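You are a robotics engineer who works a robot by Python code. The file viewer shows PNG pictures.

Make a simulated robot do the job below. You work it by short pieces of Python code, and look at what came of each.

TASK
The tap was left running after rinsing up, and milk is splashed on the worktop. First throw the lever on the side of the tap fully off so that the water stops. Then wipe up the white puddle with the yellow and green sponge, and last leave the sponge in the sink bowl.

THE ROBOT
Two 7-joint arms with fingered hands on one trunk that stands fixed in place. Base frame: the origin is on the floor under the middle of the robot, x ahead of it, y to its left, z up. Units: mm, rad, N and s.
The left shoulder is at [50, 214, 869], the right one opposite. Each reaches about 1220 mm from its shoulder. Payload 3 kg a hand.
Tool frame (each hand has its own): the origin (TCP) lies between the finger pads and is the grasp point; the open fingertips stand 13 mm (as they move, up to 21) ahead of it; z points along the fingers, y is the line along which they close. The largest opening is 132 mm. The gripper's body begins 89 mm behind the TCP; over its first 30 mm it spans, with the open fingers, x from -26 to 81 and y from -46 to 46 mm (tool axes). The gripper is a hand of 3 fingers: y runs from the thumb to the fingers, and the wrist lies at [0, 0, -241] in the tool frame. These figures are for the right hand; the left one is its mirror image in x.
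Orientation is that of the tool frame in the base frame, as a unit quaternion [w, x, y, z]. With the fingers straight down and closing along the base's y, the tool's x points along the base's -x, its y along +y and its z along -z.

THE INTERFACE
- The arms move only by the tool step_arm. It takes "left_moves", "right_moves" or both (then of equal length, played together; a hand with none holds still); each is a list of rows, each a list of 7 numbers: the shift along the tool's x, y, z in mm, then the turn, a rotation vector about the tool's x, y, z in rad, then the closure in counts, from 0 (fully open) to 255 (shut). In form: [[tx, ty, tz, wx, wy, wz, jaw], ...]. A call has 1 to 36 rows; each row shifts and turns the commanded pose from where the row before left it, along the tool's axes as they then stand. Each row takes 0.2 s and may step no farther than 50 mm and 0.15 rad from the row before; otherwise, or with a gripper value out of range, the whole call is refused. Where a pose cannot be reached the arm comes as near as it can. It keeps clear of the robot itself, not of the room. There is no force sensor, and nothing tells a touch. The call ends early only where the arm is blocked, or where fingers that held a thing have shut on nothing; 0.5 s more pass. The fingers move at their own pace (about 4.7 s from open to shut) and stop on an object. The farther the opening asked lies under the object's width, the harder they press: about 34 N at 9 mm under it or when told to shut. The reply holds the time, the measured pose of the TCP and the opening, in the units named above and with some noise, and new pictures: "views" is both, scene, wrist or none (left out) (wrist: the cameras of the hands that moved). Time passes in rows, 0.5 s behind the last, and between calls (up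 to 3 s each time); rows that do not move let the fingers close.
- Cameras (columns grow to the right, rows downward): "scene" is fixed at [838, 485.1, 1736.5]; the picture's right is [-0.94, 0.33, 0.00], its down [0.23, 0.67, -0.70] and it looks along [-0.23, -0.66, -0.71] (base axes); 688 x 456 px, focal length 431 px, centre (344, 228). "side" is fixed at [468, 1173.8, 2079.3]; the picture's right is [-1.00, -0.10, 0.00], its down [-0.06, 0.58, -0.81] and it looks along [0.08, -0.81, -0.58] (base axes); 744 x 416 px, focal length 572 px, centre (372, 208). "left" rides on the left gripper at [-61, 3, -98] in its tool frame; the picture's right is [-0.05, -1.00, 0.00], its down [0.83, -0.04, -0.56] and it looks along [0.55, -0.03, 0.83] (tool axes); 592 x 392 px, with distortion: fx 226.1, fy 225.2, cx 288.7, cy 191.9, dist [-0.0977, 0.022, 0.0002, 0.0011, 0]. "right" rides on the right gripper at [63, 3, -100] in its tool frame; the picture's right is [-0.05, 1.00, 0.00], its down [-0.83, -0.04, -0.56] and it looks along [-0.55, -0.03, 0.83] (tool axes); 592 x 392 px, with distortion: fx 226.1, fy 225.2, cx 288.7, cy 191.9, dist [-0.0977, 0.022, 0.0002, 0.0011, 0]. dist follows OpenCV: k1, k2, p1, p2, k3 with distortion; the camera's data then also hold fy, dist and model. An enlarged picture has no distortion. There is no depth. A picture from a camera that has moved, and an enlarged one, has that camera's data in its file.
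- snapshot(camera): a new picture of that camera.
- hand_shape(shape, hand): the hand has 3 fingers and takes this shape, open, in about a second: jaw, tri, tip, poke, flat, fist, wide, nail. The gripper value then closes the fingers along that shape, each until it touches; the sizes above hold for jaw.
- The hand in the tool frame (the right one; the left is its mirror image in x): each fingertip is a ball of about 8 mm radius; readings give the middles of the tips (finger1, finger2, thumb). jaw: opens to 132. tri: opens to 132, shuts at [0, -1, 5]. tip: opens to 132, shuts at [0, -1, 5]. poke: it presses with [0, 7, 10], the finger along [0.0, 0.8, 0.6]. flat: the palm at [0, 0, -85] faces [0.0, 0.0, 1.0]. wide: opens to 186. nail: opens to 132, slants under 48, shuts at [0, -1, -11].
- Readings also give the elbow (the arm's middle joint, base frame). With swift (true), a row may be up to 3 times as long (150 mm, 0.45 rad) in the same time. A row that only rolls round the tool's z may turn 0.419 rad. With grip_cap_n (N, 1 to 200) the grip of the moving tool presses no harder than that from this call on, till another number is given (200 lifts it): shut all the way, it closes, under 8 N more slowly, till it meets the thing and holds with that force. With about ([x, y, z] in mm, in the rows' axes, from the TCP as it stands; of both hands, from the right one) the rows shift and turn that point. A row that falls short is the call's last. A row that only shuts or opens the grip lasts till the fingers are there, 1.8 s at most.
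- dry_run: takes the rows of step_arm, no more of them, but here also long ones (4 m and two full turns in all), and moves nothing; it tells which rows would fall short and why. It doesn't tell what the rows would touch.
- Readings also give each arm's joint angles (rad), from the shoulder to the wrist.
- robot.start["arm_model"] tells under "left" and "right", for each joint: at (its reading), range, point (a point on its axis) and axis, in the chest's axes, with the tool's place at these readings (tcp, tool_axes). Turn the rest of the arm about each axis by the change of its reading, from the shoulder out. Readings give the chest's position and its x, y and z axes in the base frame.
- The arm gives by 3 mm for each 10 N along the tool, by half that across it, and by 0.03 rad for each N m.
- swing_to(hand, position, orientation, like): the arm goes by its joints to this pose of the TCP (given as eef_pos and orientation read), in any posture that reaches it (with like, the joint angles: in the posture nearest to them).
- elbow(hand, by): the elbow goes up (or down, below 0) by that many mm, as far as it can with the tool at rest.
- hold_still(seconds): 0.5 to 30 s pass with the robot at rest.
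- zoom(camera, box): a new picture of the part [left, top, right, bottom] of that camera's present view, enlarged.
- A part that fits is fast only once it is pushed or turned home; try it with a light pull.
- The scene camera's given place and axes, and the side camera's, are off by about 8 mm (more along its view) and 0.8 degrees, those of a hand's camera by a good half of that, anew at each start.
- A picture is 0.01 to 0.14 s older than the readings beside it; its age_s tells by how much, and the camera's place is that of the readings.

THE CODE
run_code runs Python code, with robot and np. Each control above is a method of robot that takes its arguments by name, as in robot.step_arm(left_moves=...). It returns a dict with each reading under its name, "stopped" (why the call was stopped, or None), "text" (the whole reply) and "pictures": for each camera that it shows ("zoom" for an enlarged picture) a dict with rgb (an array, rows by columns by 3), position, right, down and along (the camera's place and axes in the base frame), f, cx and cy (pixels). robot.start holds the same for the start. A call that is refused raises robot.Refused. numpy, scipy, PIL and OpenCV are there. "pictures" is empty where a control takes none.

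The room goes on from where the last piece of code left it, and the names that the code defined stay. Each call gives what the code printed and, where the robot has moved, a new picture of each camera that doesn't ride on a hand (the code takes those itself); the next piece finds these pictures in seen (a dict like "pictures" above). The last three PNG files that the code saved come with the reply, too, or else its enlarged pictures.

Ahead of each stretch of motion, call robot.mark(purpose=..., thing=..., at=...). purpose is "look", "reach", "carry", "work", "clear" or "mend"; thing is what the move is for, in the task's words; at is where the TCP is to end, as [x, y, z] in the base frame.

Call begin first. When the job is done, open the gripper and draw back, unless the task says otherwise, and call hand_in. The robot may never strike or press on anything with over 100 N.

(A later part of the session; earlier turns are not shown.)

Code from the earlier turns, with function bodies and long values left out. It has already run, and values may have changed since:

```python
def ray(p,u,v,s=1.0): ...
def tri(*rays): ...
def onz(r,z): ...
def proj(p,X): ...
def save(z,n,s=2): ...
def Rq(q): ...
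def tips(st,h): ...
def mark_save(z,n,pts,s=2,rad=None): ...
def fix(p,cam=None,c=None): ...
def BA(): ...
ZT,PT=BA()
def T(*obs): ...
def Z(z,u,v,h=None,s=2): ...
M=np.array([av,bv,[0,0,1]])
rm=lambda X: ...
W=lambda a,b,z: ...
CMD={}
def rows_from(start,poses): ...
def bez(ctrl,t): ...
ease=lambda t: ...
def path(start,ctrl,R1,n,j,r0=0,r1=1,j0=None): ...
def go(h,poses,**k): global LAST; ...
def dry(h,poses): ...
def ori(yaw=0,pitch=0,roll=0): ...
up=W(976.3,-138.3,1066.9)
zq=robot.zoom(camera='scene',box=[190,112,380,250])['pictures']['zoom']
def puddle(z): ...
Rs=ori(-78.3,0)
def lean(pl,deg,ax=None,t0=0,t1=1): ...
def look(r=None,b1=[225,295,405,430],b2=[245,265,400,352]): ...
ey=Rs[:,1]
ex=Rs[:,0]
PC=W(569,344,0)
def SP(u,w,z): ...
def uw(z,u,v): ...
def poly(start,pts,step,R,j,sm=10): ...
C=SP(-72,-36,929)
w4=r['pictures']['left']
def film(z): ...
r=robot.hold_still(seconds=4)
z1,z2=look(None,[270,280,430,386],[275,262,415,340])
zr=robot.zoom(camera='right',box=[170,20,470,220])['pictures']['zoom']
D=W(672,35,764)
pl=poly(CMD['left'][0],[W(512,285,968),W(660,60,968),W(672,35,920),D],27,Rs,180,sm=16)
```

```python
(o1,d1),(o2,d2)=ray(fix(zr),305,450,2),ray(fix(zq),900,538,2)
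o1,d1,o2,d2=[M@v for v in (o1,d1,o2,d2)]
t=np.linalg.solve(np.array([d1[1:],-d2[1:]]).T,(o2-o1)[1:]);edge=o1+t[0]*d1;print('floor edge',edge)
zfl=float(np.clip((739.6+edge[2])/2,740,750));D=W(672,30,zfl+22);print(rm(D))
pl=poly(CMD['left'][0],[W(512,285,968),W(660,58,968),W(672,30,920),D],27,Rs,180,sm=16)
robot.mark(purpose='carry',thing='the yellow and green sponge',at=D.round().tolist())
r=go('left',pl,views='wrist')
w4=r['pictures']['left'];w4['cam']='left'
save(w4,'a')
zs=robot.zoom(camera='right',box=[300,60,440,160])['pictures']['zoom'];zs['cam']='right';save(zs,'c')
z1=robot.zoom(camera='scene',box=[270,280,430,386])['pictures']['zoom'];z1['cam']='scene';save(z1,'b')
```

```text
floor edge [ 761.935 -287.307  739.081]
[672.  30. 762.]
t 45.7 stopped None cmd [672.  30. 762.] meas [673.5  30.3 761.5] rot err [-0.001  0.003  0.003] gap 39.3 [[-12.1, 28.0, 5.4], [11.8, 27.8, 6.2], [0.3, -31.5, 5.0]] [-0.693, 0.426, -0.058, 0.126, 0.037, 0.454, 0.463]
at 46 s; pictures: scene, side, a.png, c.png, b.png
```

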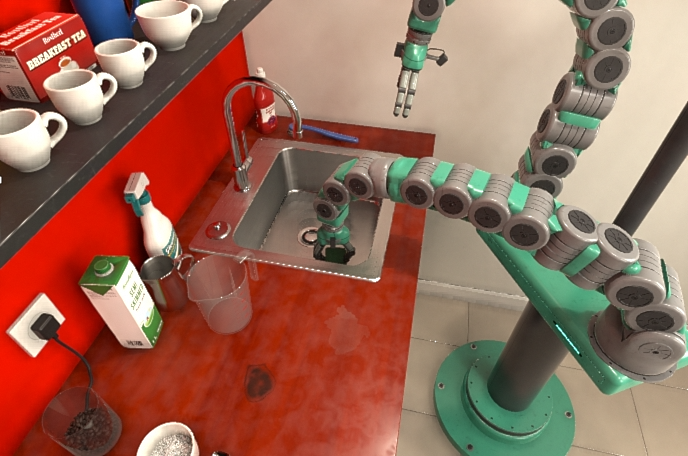

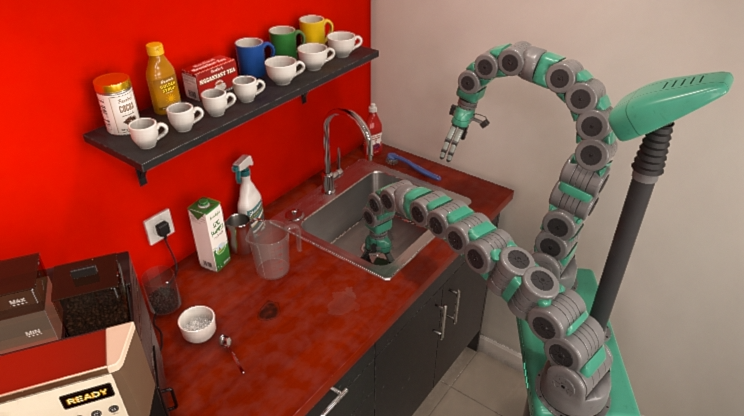

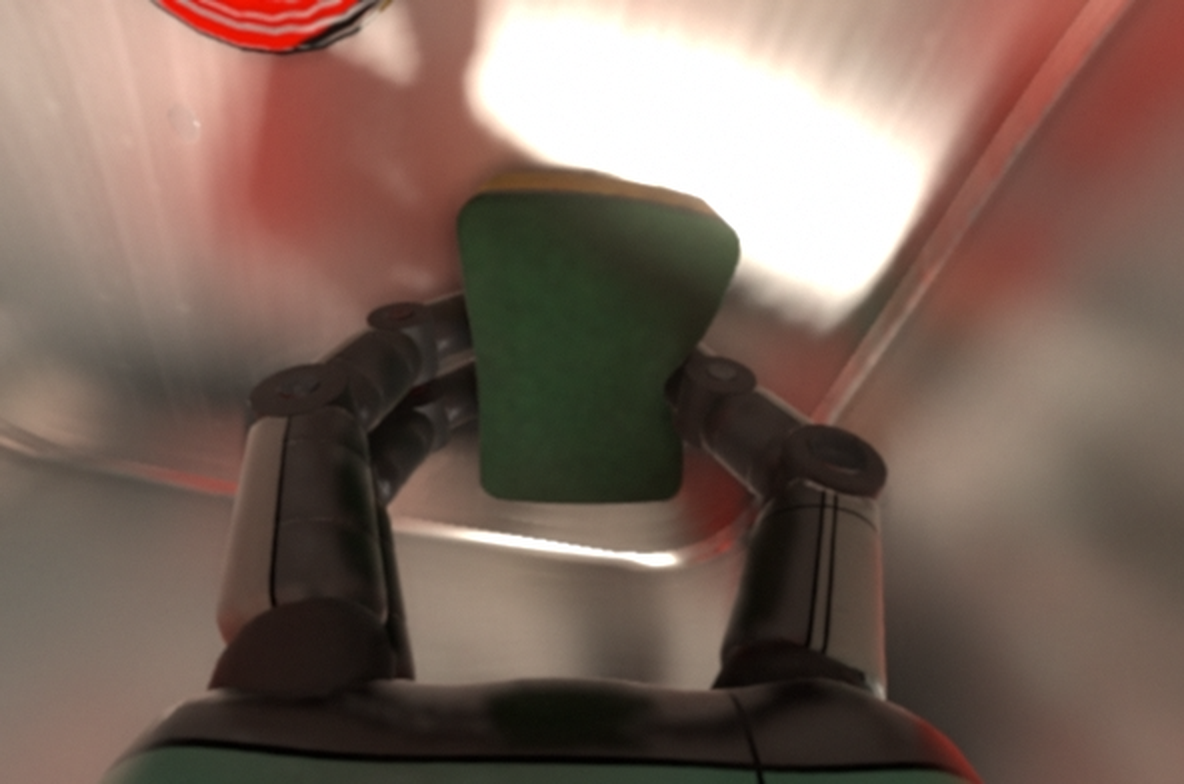

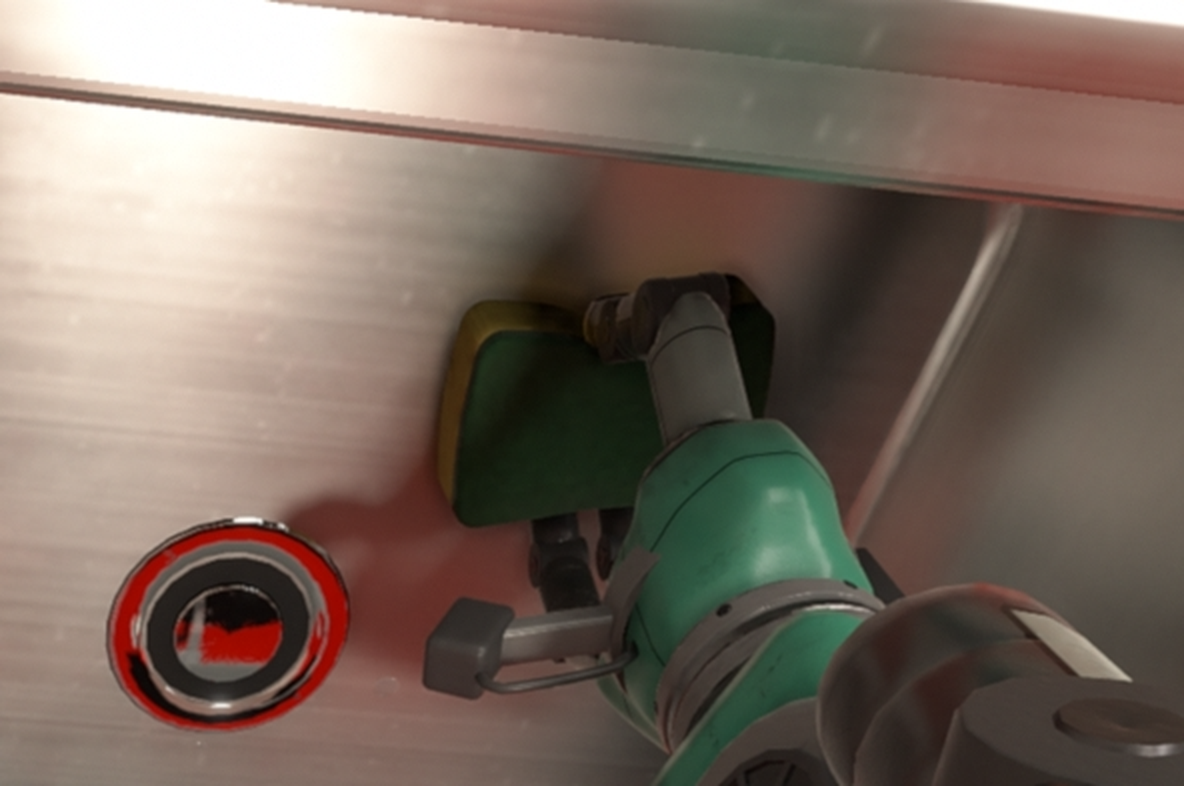

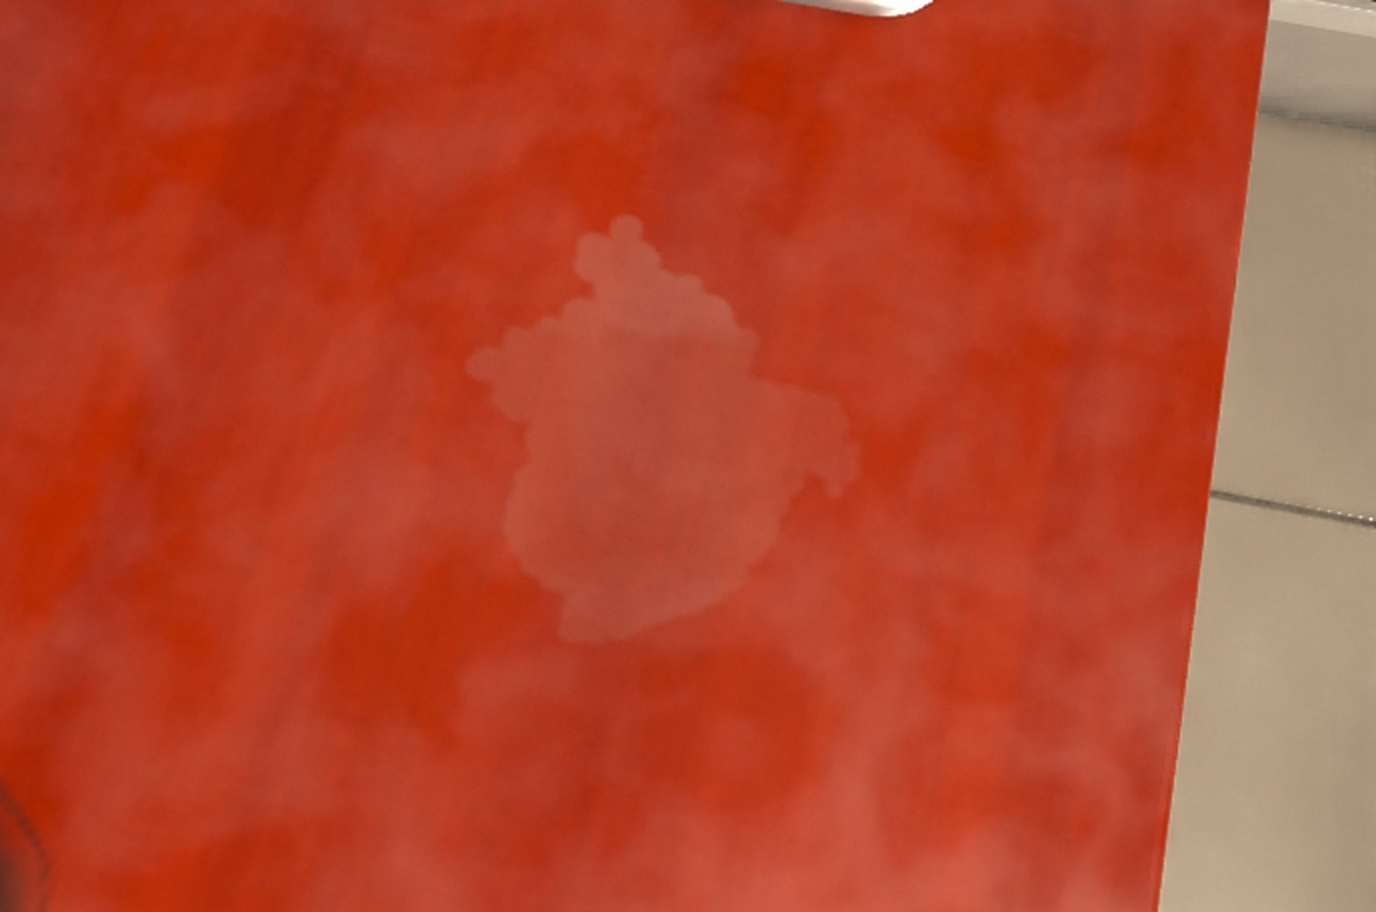

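```python
E=W(540,110,1050)
up_=poly(D,[W(668,32,925),E],30,Rs,75,sm=22)
pl=[(D,Rs,75)]+[(p,R,75 if p[2]<830 else 0) for p,R,j in up_]
print([rm(p[0]).tolist() for p in pl]);rows=rows_from(CMD['left'],pl)
txt=robot.dry_run(left_moves=rows)['text'];print(txt)
if txt.startswith('every row'):
    robot.mark(purpose='clear',thing='the yellow and green sponge',at=E.round().tolist())
    r=go('left',pl)
    zs=robot.zoom(camera='right',box=[170,20,470,220])['pictures']['zoom'];zs['cam']='right';save(zs,'c')
    z1=robot.zoom(camera='scene',box=[200,200,470,420])['pictures']['zoom'];z1['cam']='scene';save(z1,'b')
    zq=robot.zoom(camera='scene',box=[190,112,380,250])['pictures']['zoom'];zq['cam']='scene';mark_save(fix(zq),'a',[up],rad=8)
```

```text
[[672.0, 30.0, 762.0], [671.8, 30.1, 771.0], [671.3, 30.3, 788.9], [670.7, 30.7, 815.7], [669.9, 31.0, 847.0], [669.1, 31.5, 878.3], [666.4, 33.0, 908.6], [655.6, 39.6, 934.2], [636.8, 51.0, 955.3], [616.4, 63.5, 975.4], [595.8, 76.0, 995.5], [575.2, 88.5, 1015.6], [557.6, 99.3, 1032.8], [545.9, 106.4, 1044.3], [540.0, 110.0, 1050.0]]
every row is in reach
left fingertips at the last pose, as now bent (base frame): [[543.0, -203.0, 1044.0], [551.0, -180.0, 1044.0], [491.0, -172.0, 1045.0]]
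t 49.9 stopped None cmd [ 540.  110. 1050.] meas [ 541.2  111.2 1048.4] rot err [-0.004  0.002  0.   ] gap 132.1 [[-12.0, 73.9, 5.1], [11.7, 74.0, 5.9], [0.1, -75.6, 3.9]] [-0.642, 0.201, -0.037, 0.237, 0.065, 0.529, 0.353]
at 50 s; pictures: scene, side, c.png, b.png, a.png
```

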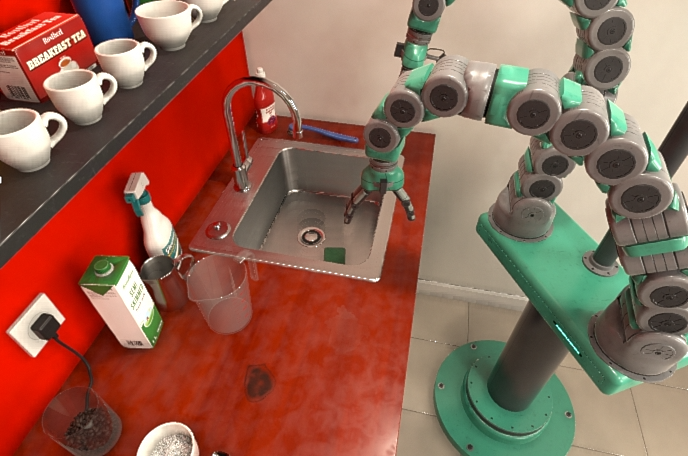

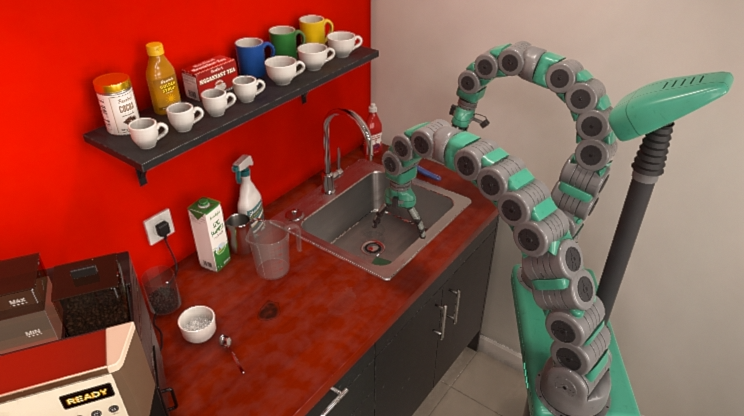

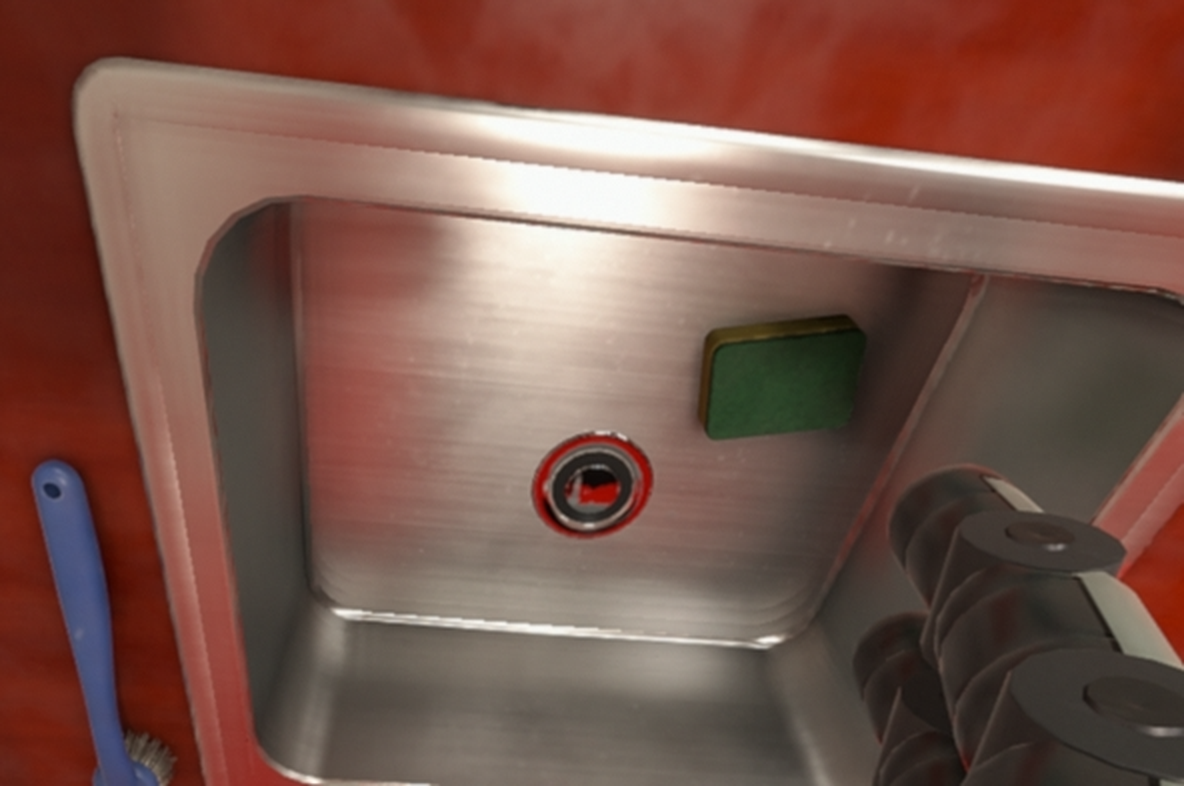

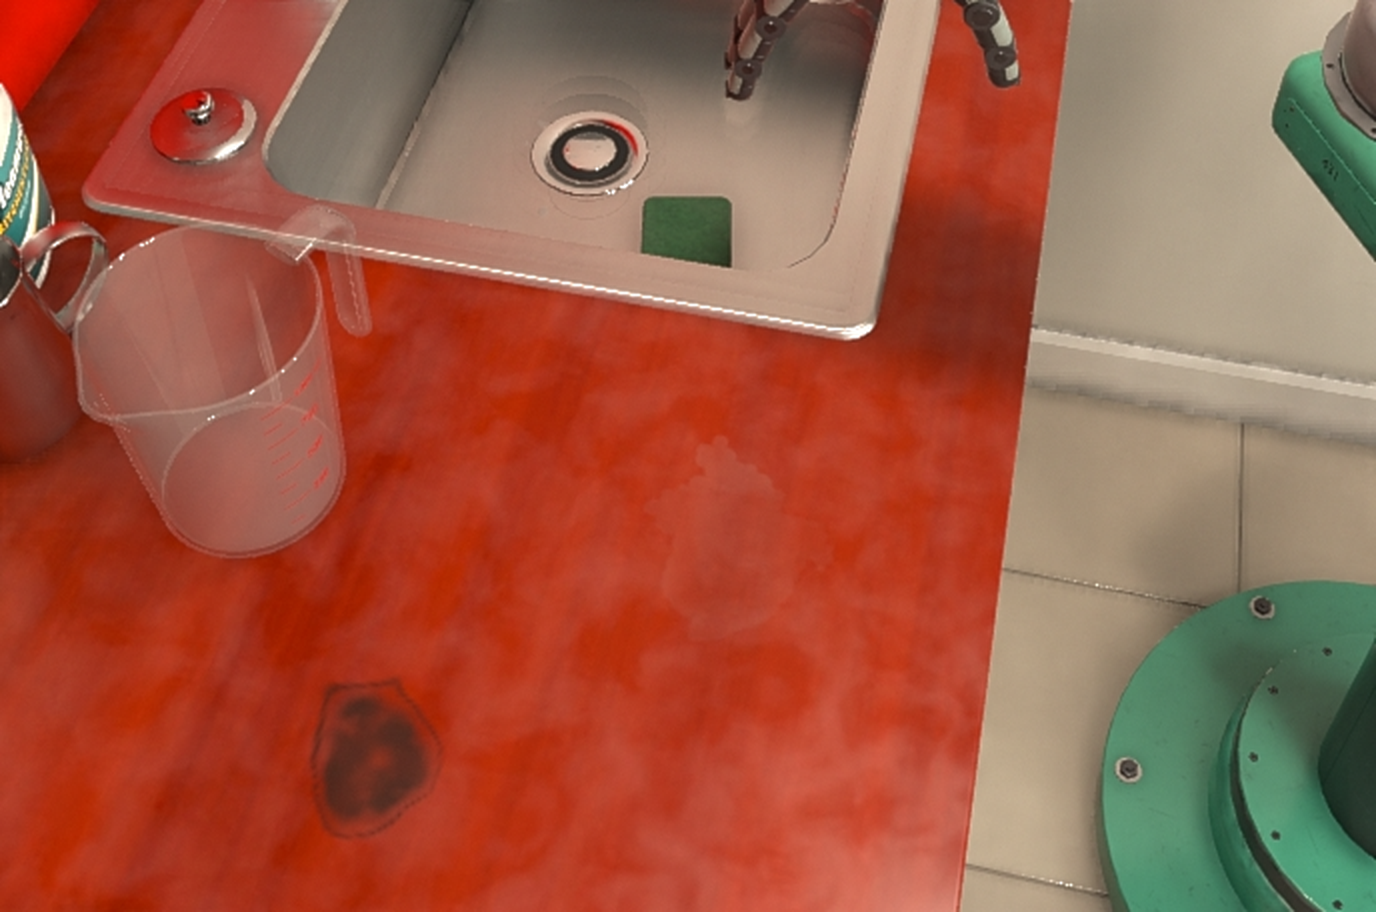

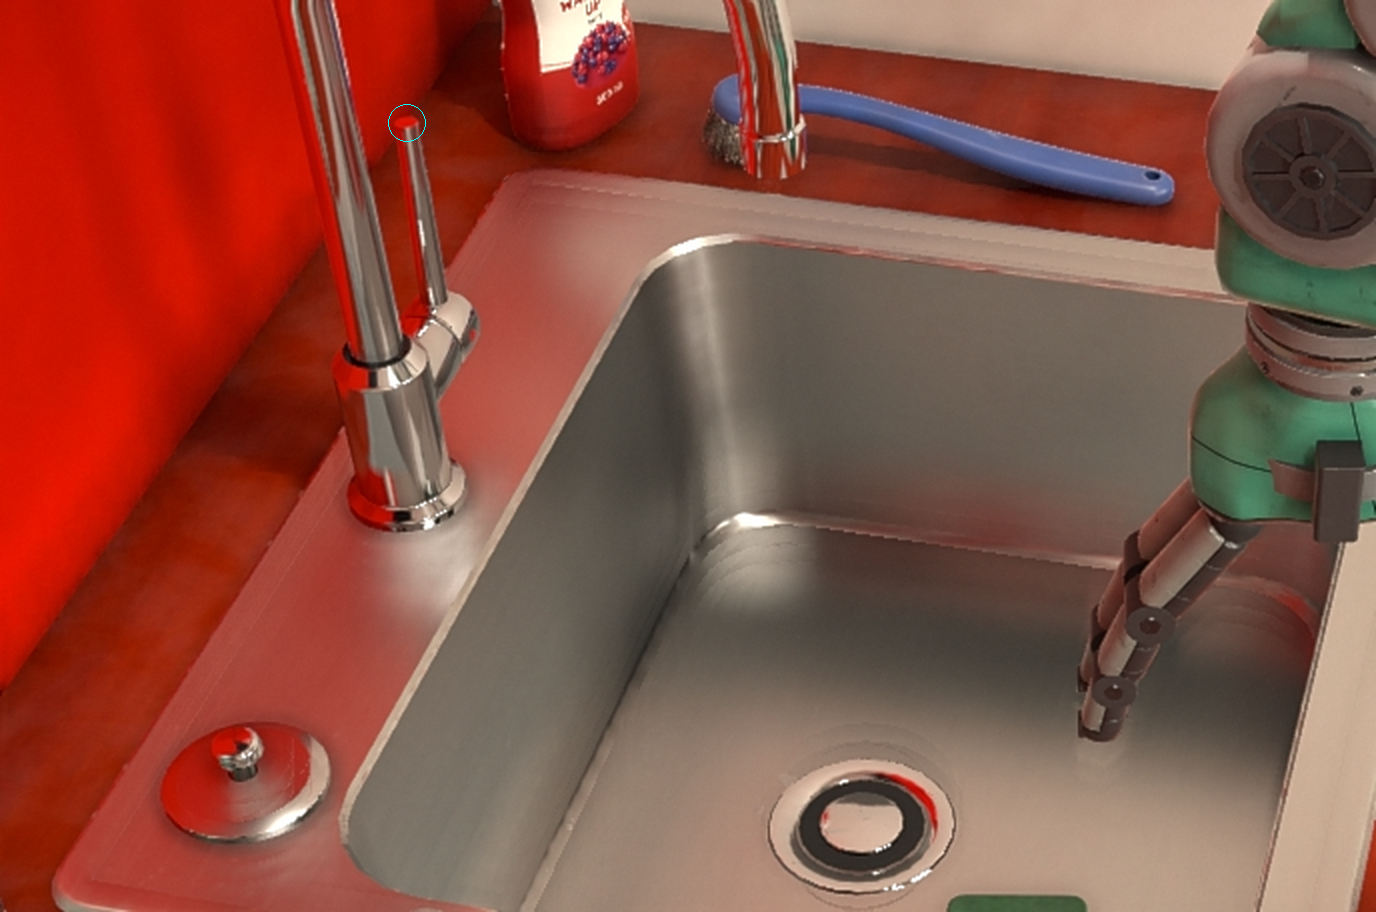

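Request:
hand_in()

```text
Handed in.
```

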